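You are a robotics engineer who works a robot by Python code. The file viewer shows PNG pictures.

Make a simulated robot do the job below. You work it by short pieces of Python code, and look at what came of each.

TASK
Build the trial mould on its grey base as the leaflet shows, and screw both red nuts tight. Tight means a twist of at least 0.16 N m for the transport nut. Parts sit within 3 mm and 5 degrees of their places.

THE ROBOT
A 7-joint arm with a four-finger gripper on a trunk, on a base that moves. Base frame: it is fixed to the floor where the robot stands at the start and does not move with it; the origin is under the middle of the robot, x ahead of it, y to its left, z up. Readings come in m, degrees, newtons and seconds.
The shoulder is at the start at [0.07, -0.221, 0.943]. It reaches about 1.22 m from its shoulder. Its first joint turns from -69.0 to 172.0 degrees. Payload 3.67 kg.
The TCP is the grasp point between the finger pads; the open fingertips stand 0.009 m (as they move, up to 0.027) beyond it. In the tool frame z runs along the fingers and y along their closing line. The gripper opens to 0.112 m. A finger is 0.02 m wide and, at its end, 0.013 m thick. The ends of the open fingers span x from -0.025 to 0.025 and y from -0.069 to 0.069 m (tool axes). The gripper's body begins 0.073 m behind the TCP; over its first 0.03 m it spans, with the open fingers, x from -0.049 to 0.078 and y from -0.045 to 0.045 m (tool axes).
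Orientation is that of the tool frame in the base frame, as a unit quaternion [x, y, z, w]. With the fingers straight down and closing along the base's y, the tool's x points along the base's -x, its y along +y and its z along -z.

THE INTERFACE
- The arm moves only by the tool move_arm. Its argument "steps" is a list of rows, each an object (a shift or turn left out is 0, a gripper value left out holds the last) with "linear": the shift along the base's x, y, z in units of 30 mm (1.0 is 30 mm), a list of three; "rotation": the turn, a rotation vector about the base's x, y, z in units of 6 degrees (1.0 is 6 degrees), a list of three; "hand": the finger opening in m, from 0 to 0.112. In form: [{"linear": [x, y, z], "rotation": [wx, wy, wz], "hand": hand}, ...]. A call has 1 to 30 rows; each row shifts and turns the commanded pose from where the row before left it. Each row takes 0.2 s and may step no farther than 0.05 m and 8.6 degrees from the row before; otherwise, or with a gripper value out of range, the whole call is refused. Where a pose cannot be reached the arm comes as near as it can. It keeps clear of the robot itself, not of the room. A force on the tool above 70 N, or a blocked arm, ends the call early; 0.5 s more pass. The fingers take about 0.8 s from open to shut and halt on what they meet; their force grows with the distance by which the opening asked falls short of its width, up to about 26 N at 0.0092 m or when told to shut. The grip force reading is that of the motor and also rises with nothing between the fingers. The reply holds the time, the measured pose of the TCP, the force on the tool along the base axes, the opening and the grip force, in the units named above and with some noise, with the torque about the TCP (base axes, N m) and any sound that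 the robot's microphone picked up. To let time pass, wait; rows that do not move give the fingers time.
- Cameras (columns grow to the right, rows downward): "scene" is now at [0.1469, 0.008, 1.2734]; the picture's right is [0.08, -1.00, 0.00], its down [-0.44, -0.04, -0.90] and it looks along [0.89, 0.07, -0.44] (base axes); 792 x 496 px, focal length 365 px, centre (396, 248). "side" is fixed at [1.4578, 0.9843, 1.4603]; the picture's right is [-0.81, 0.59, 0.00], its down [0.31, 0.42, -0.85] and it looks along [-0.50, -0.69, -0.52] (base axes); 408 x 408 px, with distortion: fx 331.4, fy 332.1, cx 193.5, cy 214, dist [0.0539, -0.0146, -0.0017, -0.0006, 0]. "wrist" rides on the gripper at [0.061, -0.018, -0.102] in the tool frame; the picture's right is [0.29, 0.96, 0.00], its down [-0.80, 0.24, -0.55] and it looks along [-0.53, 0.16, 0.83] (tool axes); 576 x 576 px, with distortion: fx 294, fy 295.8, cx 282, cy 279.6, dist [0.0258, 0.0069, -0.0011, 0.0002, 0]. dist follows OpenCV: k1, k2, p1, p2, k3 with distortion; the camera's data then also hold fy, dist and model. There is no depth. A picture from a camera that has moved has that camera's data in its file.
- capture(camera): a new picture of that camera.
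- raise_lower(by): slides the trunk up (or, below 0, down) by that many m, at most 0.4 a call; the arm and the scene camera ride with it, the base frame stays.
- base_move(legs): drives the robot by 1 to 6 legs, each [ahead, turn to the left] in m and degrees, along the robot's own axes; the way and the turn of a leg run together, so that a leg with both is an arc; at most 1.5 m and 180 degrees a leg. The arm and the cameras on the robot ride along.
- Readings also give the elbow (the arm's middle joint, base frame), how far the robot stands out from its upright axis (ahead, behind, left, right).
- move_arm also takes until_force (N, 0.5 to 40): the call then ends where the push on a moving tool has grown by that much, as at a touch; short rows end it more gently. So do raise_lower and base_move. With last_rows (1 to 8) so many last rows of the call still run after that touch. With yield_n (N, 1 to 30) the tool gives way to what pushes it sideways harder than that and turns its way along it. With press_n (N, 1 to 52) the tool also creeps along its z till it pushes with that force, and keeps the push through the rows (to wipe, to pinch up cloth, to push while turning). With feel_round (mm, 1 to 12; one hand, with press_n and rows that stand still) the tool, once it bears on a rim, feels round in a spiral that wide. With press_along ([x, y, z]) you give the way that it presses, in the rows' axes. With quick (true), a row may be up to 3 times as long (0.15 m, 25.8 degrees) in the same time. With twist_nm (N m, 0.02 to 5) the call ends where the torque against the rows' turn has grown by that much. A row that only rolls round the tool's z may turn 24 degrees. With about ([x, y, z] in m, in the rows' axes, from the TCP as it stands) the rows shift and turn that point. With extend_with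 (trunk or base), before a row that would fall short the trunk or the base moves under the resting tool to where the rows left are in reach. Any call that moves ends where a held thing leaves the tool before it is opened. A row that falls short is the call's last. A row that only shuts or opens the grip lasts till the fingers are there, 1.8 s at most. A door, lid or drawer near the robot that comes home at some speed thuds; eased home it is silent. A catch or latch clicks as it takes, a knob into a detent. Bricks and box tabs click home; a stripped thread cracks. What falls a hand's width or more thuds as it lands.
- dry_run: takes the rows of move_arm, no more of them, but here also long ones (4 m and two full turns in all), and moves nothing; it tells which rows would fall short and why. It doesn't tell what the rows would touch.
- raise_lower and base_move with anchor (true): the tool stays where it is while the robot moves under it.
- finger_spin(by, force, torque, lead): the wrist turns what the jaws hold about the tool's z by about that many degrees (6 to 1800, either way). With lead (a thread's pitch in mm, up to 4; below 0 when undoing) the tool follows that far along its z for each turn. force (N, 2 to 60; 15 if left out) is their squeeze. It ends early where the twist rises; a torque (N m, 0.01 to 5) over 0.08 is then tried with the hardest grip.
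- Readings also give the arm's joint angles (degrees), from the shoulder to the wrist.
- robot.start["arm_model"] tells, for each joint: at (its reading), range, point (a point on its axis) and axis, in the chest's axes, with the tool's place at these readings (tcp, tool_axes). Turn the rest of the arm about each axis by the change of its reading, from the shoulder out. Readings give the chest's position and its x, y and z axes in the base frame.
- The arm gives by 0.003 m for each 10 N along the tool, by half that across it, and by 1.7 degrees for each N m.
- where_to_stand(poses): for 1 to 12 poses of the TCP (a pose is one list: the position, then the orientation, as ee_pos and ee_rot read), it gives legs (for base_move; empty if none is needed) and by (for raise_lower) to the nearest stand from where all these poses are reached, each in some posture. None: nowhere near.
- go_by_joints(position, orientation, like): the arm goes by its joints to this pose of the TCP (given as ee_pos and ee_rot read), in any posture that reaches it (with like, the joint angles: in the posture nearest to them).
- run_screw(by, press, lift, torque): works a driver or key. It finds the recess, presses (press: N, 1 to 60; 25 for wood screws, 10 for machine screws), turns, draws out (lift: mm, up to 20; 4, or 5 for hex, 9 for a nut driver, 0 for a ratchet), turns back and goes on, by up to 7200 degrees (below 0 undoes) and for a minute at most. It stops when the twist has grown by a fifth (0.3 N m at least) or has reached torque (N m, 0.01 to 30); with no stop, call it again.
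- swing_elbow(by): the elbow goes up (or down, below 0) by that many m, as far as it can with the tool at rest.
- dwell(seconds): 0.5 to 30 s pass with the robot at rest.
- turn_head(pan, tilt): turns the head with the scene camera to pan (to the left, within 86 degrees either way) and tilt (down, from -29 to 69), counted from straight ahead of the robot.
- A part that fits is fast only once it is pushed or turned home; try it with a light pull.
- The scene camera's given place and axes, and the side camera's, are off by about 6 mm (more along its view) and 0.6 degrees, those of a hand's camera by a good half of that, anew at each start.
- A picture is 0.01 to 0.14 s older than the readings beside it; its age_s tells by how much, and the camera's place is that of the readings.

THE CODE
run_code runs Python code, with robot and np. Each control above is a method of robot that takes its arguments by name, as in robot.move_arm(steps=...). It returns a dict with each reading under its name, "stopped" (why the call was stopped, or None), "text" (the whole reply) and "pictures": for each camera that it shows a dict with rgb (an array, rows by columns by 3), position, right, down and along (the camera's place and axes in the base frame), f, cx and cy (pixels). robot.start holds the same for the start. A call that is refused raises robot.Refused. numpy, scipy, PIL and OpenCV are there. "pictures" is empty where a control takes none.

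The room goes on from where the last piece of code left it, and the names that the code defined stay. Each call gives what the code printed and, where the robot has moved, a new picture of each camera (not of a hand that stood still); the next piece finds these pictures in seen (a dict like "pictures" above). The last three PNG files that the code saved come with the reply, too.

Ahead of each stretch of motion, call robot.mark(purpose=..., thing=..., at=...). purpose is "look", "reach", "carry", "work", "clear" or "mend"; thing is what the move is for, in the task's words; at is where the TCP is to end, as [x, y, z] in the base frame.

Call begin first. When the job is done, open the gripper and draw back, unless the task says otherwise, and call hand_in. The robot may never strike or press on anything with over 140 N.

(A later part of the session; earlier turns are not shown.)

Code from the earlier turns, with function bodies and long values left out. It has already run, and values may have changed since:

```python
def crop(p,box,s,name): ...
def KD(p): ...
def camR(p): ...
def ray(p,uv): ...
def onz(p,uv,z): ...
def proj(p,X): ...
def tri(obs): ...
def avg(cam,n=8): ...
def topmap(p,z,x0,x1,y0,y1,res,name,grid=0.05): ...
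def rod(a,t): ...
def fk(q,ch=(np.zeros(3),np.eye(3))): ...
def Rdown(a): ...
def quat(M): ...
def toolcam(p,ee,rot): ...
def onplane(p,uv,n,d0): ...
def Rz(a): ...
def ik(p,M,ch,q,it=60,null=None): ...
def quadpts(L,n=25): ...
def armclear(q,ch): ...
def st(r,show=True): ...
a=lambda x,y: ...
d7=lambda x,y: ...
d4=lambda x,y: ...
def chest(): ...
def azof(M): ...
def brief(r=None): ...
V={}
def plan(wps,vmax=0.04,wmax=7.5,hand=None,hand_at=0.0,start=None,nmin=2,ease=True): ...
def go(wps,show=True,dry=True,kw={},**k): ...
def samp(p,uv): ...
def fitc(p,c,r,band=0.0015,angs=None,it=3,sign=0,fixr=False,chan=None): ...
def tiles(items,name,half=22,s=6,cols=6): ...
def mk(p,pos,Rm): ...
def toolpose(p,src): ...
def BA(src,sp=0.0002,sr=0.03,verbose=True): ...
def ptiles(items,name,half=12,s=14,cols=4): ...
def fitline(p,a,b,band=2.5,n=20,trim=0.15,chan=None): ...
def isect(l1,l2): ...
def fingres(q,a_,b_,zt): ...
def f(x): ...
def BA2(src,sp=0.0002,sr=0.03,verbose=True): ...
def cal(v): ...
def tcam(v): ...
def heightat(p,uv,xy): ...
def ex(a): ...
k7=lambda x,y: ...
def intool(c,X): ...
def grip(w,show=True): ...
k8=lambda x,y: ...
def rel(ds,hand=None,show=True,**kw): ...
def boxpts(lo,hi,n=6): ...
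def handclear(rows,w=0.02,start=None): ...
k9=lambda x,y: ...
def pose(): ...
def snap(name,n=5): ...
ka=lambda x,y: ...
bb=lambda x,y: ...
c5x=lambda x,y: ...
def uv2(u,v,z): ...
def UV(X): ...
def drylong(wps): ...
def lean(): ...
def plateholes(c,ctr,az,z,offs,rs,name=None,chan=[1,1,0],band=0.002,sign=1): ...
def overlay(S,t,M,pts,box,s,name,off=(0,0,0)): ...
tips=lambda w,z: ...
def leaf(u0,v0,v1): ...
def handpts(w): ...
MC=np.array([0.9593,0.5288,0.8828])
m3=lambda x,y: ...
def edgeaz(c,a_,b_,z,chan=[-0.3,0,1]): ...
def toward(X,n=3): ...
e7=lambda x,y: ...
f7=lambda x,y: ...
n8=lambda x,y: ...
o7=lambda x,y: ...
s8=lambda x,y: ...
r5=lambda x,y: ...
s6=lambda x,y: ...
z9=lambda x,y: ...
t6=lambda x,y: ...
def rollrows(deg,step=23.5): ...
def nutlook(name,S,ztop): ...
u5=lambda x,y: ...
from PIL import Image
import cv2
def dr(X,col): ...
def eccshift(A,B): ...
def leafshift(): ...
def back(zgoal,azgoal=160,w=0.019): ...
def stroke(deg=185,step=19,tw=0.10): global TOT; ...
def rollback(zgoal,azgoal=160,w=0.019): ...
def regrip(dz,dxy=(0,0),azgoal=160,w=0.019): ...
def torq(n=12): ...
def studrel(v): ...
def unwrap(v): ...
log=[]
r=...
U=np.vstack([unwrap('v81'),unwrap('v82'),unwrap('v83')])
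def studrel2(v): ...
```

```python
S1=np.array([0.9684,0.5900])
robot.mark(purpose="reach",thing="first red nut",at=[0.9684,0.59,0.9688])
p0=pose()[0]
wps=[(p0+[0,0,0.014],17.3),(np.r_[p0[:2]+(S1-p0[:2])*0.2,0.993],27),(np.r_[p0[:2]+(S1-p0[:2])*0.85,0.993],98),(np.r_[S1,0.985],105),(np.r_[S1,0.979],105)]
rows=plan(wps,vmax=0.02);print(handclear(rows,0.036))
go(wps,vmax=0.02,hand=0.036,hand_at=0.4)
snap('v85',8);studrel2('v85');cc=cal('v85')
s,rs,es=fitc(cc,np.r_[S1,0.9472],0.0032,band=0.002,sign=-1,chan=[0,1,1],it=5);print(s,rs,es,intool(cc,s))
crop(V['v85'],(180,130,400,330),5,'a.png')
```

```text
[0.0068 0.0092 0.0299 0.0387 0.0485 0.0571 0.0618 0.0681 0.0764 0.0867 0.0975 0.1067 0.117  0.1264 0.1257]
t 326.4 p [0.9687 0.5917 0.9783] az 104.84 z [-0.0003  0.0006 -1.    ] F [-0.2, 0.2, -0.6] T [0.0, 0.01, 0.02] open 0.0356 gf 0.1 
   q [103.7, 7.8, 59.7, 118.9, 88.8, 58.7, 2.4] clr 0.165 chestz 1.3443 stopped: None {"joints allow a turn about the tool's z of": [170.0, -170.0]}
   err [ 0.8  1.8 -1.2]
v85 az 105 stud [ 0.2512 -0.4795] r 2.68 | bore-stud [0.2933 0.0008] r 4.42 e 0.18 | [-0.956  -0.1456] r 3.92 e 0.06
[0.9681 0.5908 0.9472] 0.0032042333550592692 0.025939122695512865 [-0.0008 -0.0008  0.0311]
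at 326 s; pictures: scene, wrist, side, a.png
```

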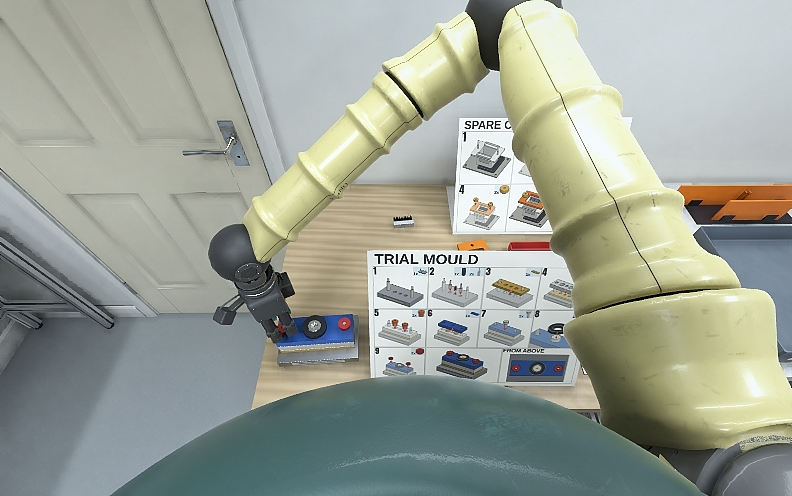

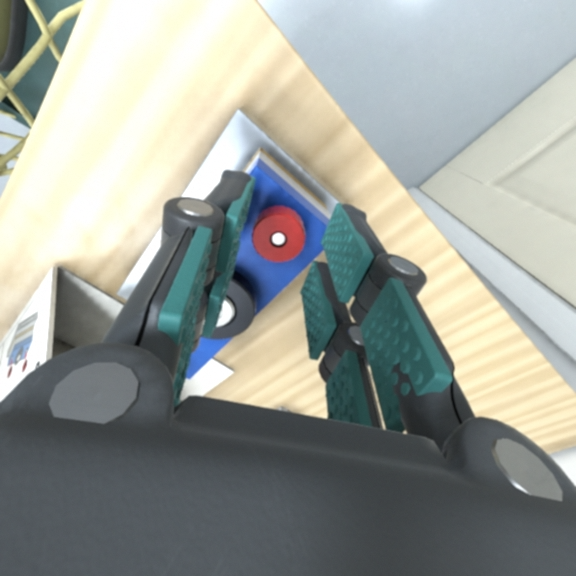

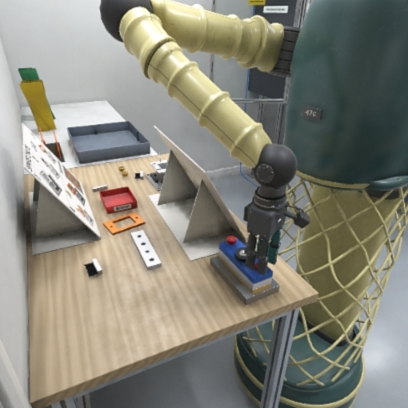

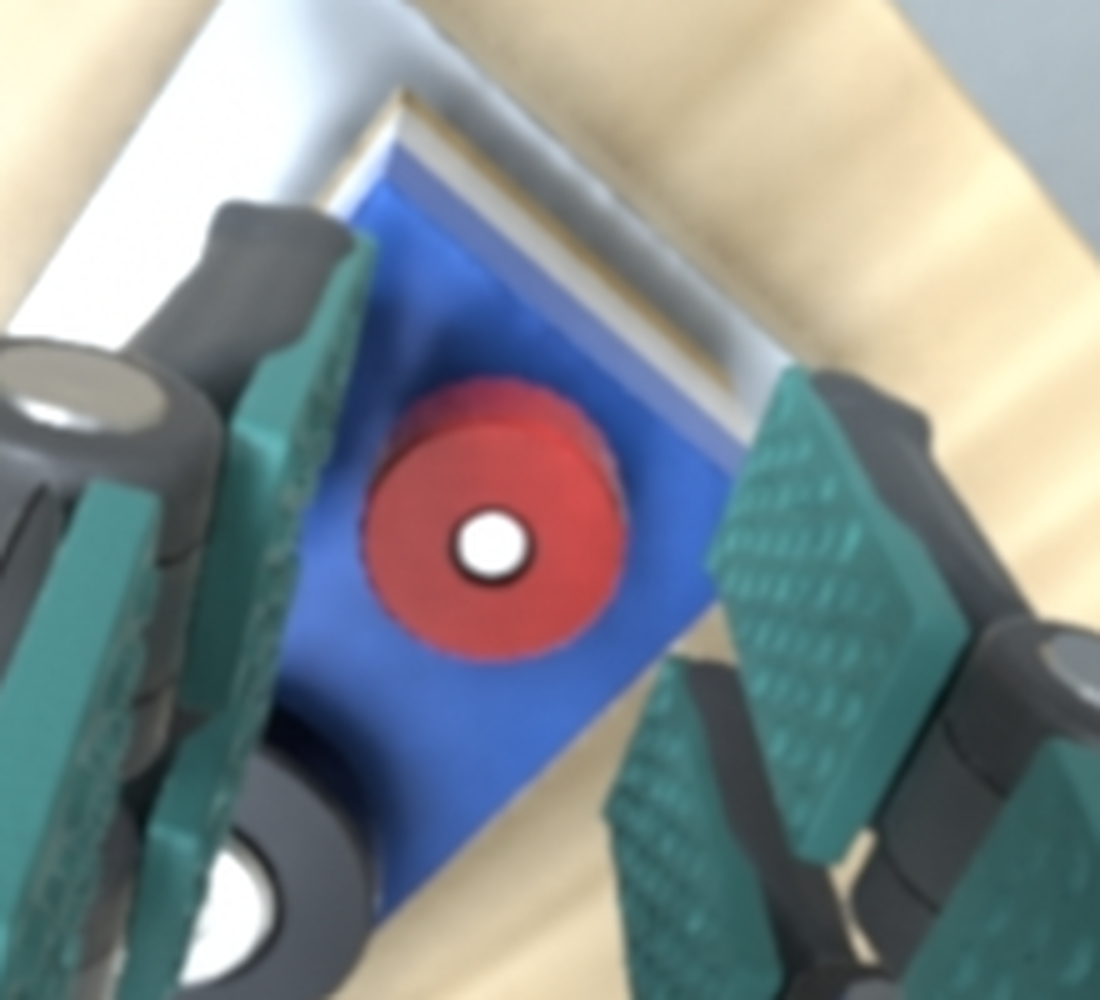

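```python
rel(toward([0.9682,0.5905,0.9692]),hand=0.031)
grip(0.0)
robot.mark(purpose="work",thing="first red nut",at=[0.9682,0.5905,0.9688])
snap('v86',6)
log=[]
for i in range(3):
    r=st(robot.move_arm(steps=[{'rotation':[0,0,-1.25/6]}]*2),False)
    tz=r['wrist_torque'][2];log.append(tz);print('%.1f'%azof(pose()[1]),r['wrist_torque'],r['ft_force'],r['opening'],r['stopped'])
    if r['stopped'] or tz>0.30 or (len(log)>=2 and np.mean(log[-2:])>=0.25): break
print(r['text'])
snap('v87',6)
U=np.vstack([unwrap('v86'),unwrap('v87')]);Image.fromarray(np.clip(U,0,255).astype(np.uint8)).resize((1440,480)).save('a.png')
```

```text
t 327.3 p [0.9685 0.5883 0.9696] az 104.77 z [-0.0013  0.0008 -1.    ] F [0.7, 0.9, 1.0] T [-0.01, 0.01, 0.0] open 0.0312 gf 0.0 
   q [103.2, 7.8, 59.0, 118.8, 88.0, 58.3, 2.7] clr 0.157 chestz 1.3443 stopped: None {"joints allow a turn about the tool's z of": [170.0, -170.0]}
t 327.9 p [0.9681 0.5898 0.9699] az 104.80 z [-0.0024  0.0037 -1.    ] F [-0.2, 4.3, 0.9] T [0.07, 0.0, 0.02] open 0.0231 gf 25.8 
   q [103.1, 7.8, 59.1, 118.8, 88.0, 58.2, 2.6] clr 0.158 chestz 1.3443 stopped: None {'mean force': [-0.62, 1.62, 0.58], "joints allow a turn about the tool's z of": [170.0, -170.0]}
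103.3 [0.12, -0.01, 0.23] [0.2, 3.4, -0.6] 0.0231 None
100.4 [0.09, 0.01, 0.32] [0.3, 3.3, -0.6] 0.0231 None
time_s: 329.2
ee_pos: [0.969, 0.5898, 0.9697]
ee_rot: [0.64, 0.768, 0.001, 0.001]
ft_force: [0.3, 3.3, -0.6]
wrist_torque: [0.09, 0.01, 0.32]
opening: 0.0231
gripper_force: 25.8
joint angles: [103.2, 7.6, 59.0, 118.9, 87.7, 58.3, 7.4]
elbow: [1.0582, 0.1912, 1.4462]
joints allow a turn about the tool's z of: [160.0, -180.0]
trunk travel left (down, up): [-0.792, 0.048]
robot x, y, heading: [0.4811, 0.4575, -0.5]
stands out: [0.659, 0.28, 0.3, 0.351]
chest position: [0.4785, 0.4551, 1.3443]
chest axes: [[1.0, -0.0097, -0.0001], [0.0097, 1.0, -0.0001], [0.0001, 0.0001, 1.0]]
head pan, tilt: [-12.1, 51.9]
[-0.0001  0.0013  0.0205] 0.21034183249363758
[0.0005 0.0004 0.0205] 0.06841232040204392
at 329 s; pictures: scene, wrist, side, a.png
```

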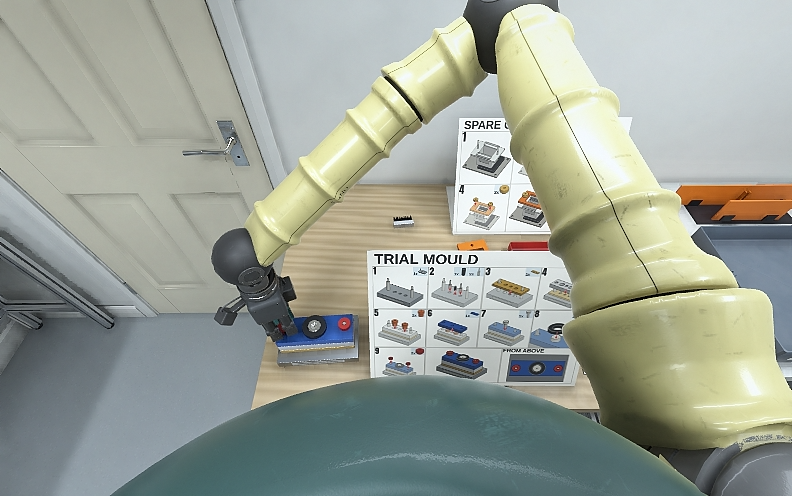

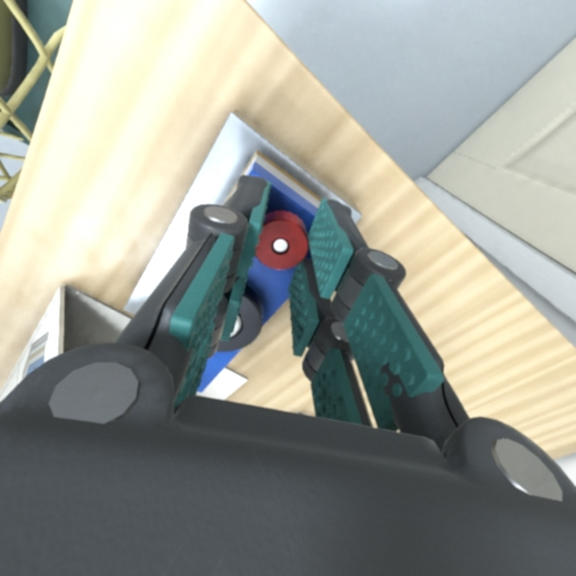

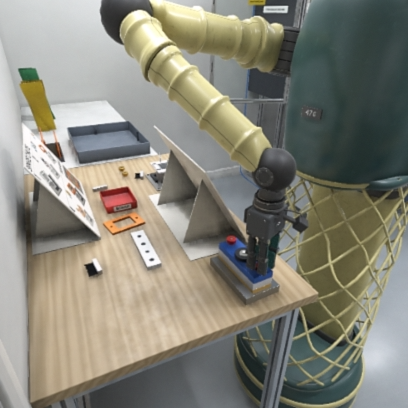

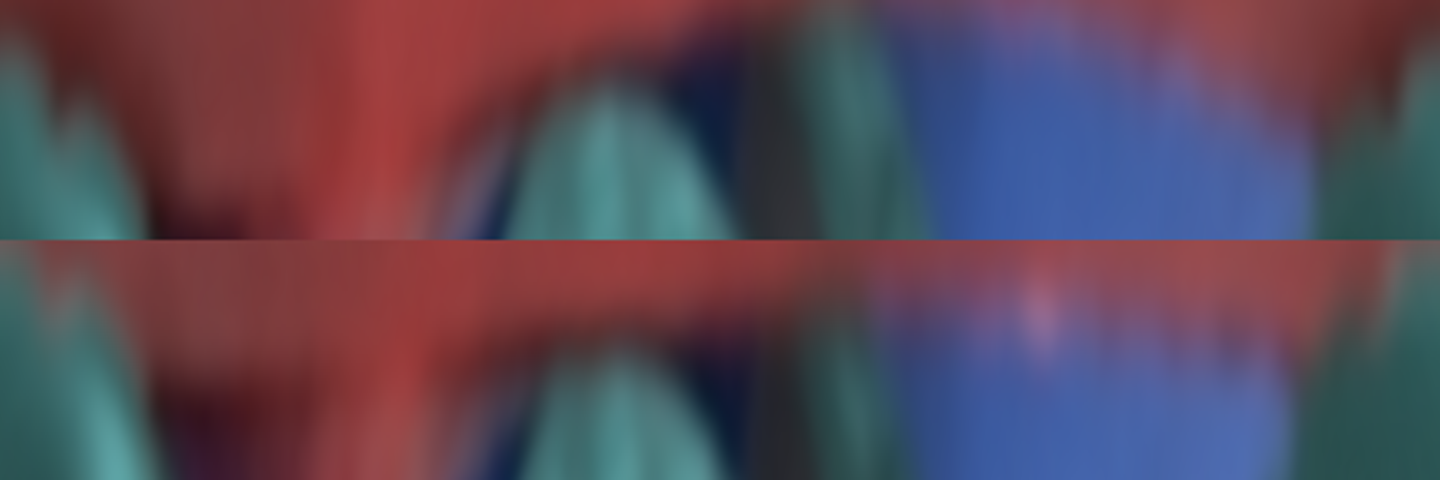

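```python
robot.mark(purpose="clear",thing="first red nut",at=[0.975,0.62,1.10])
grip(0.032)
p0=pose()[0]
go([(p0+[0,0,0.025],100.3),(np.array([0.975,0.62,1.10]),100.3)],vmax=0.03,hand=0.09,hand_at=0.4)
snap('v88',8);crop(V['v88'],(170,120,400,350),5,'a.png')
s=avg('scene',8);crop(s,(255,235,615,400),4,'b.png')
s2=avg('side',8);crop(s2,(190,200,300,315),9,'c.png')
```

```text
t 329.8 p [0.9676 0.5888 0.9697] az 99.88 z [ 0.0029  0.0007 -1.    ] F [0.0, 0.1, 0.7] T [-0.01, -0.01, -0.01] open 0.0317 gf 0.1 
   q [103.2, 7.7, 59.0, 119.0, 87.6, 58.3, 7.9] clr 0.158 chestz 1.3443 stopped: None {'mean force': [-0.03, 1.0, 0.15], "joints allow a turn about the tool's z of": [160.0, -180.0]}
t 331.5 p [0.9753 0.6205 1.0997] az 100.38 z [-0.0051 -0.0033 -1.    ] F [0.3, 0.2, 0.1] T [-0.02, -0.01, 0.0] open 0.0901 gf 0.0 
   q [110.8, 8.4, 68.8, 117.8, 101.5, 65.3, 2.0] clr 0.271 chestz 1.3446 stopped: None {"joints allow a turn about the tool's z of": [200.0, -170.0]}
   err [ 0.6 -0.1 -1. ]
at 331 s; pictures: scene, wrist, side, a.png, b.png, c.png
```

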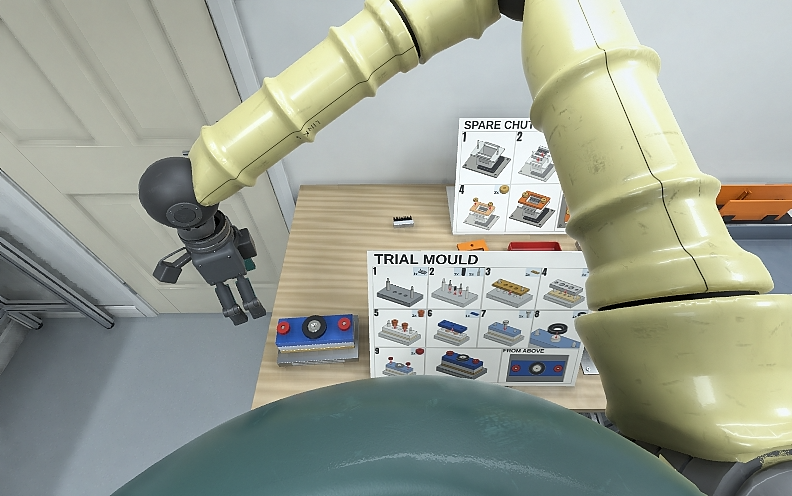

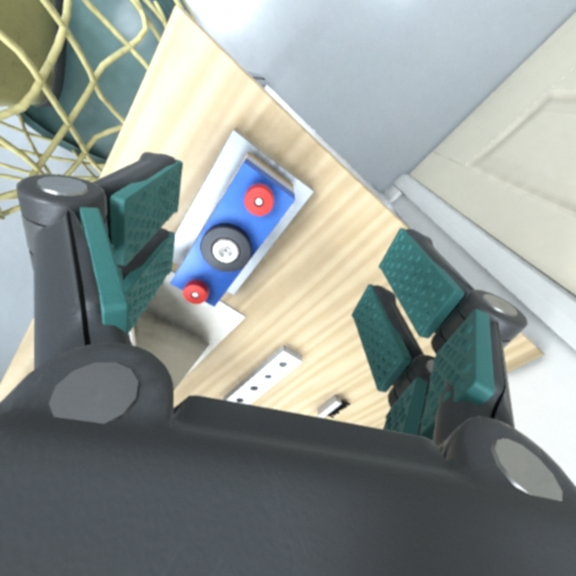

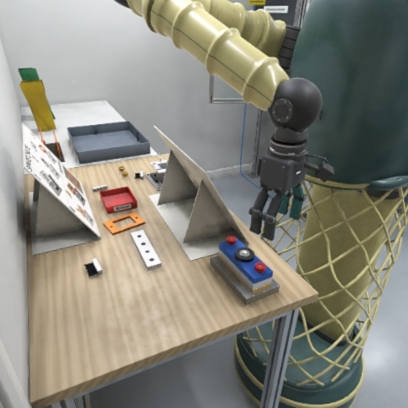

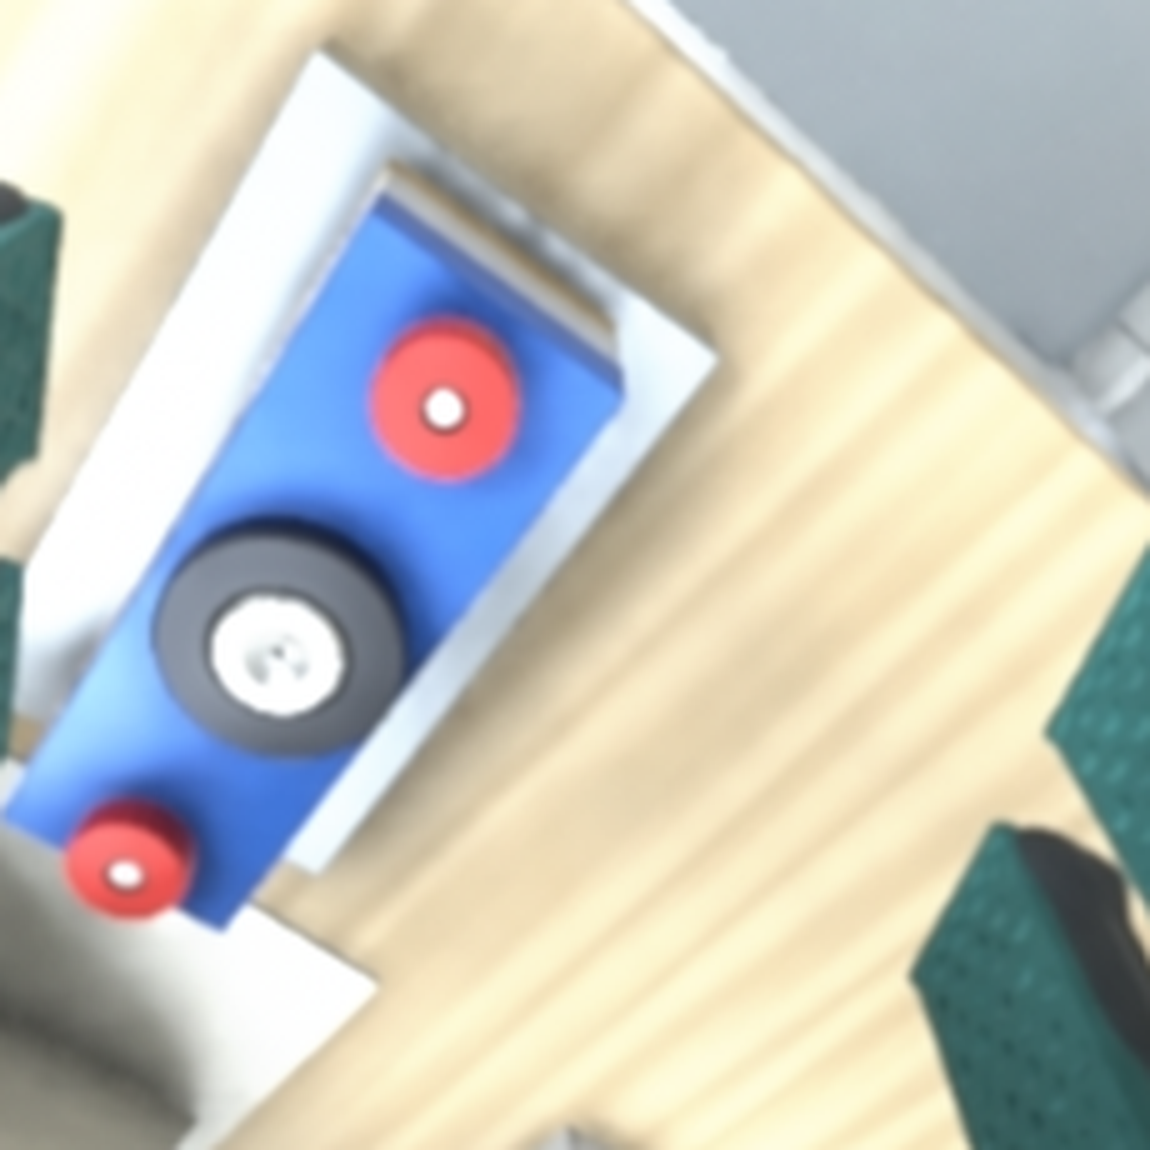

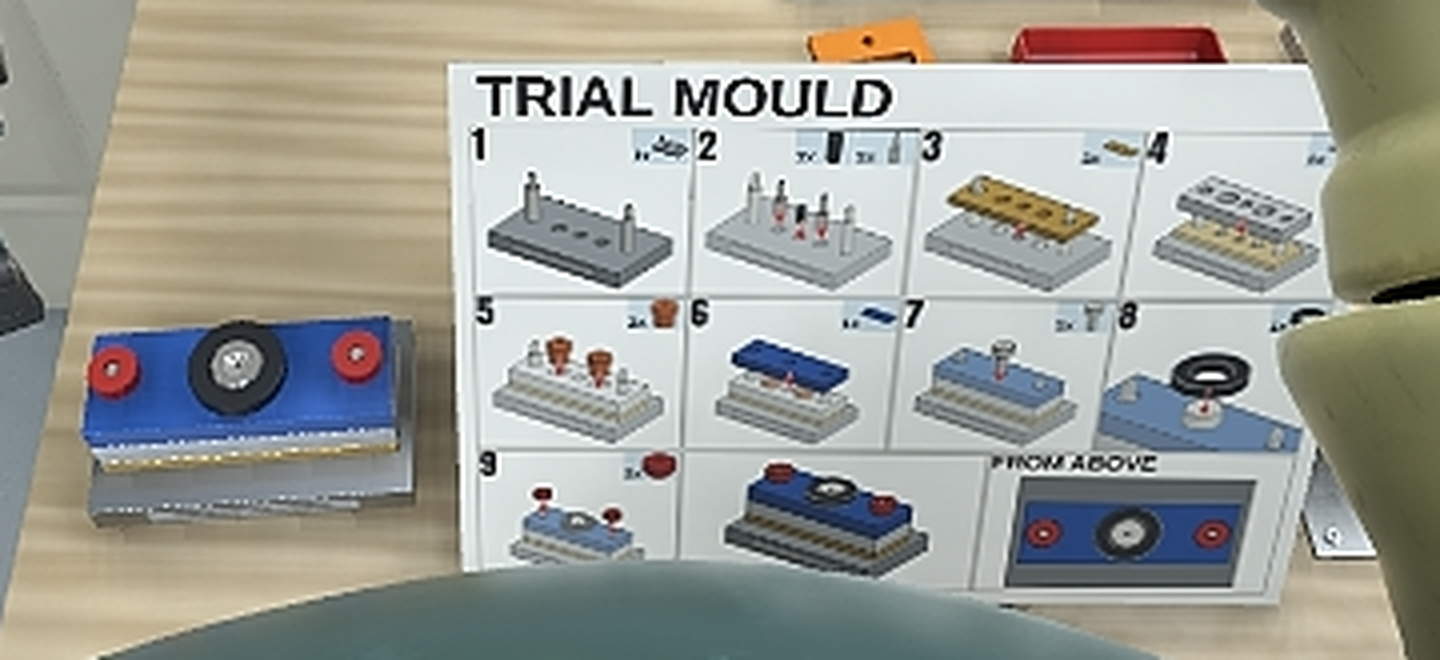

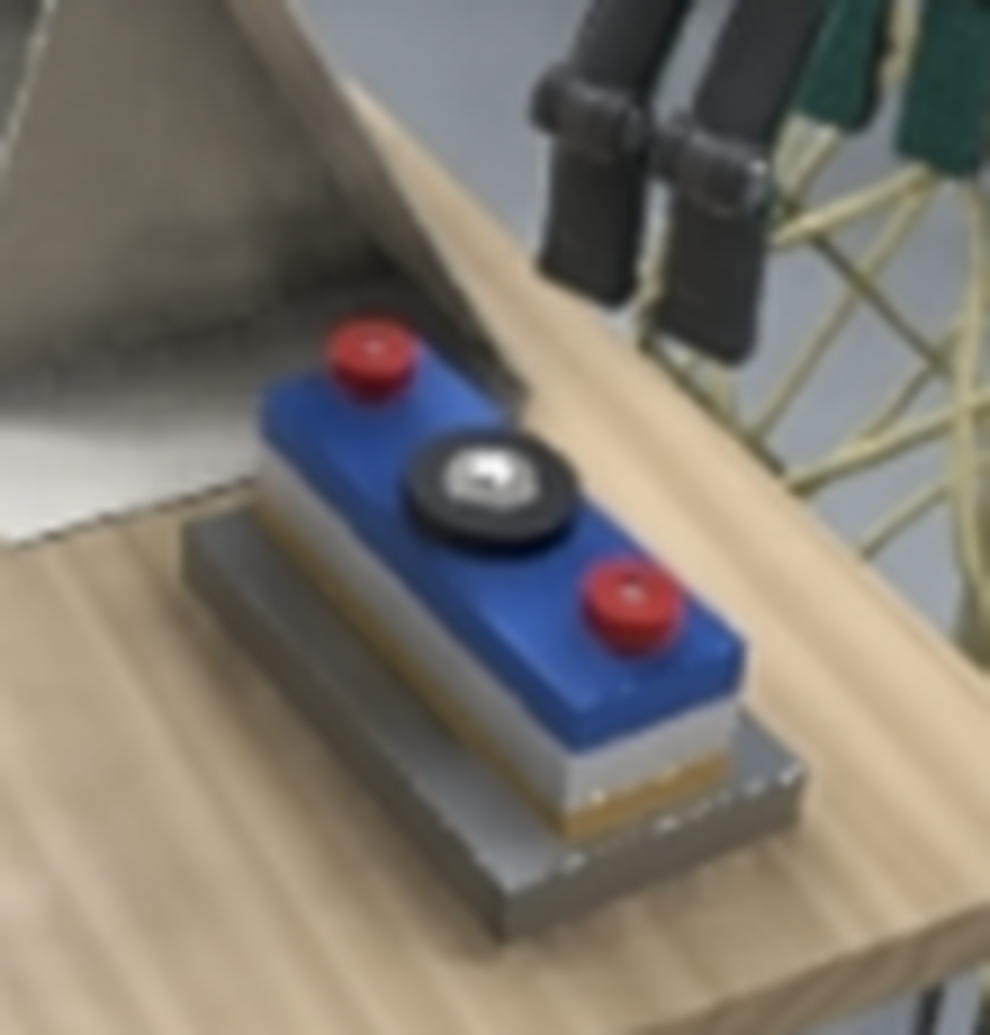

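```python
A=robot.start['pictures']['side']['rgb'];B=s2['rgb']
f=lambda I:cv2.resize(np.clip(I[100:340,10:320],0,255).astype(np.uint8),None,fx=3,fy=3,interpolation=cv2.INTER_CUBIC)
Image.fromarray(np.vstack([f(A),f(B)])).save('a.png')
leafshift()
```

```text
leaf top left [0.07 0.23]
leaf low left [0.01 0.1 ]
leaf right [-0.42  0.17]
mould left [0.06 0.05]
door handle fail
table edge [ 0.13 -0.2 ]
tray [-0.39  0.17]
[0.4787, 0.4548, 1.3446] [[1.0, -0.0098, -0.0003], [0.0098, 1.0, 0.0002], [0.0003, -0.0002, 1.0]]
at 331 s; pictures: a.png
```

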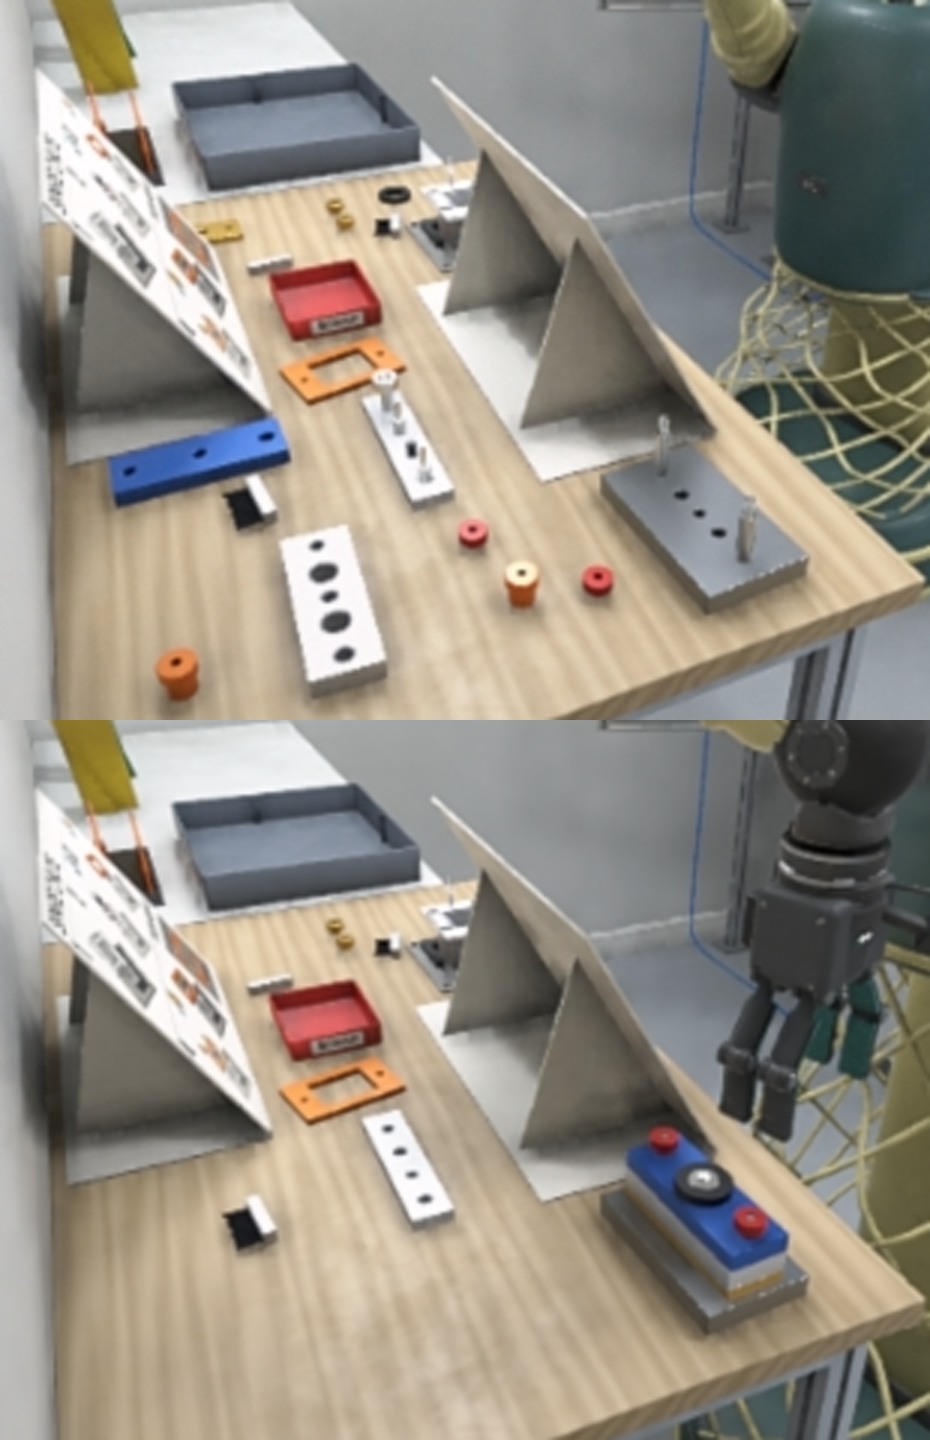

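Request:
hand_in()

```text
Handed in.
```

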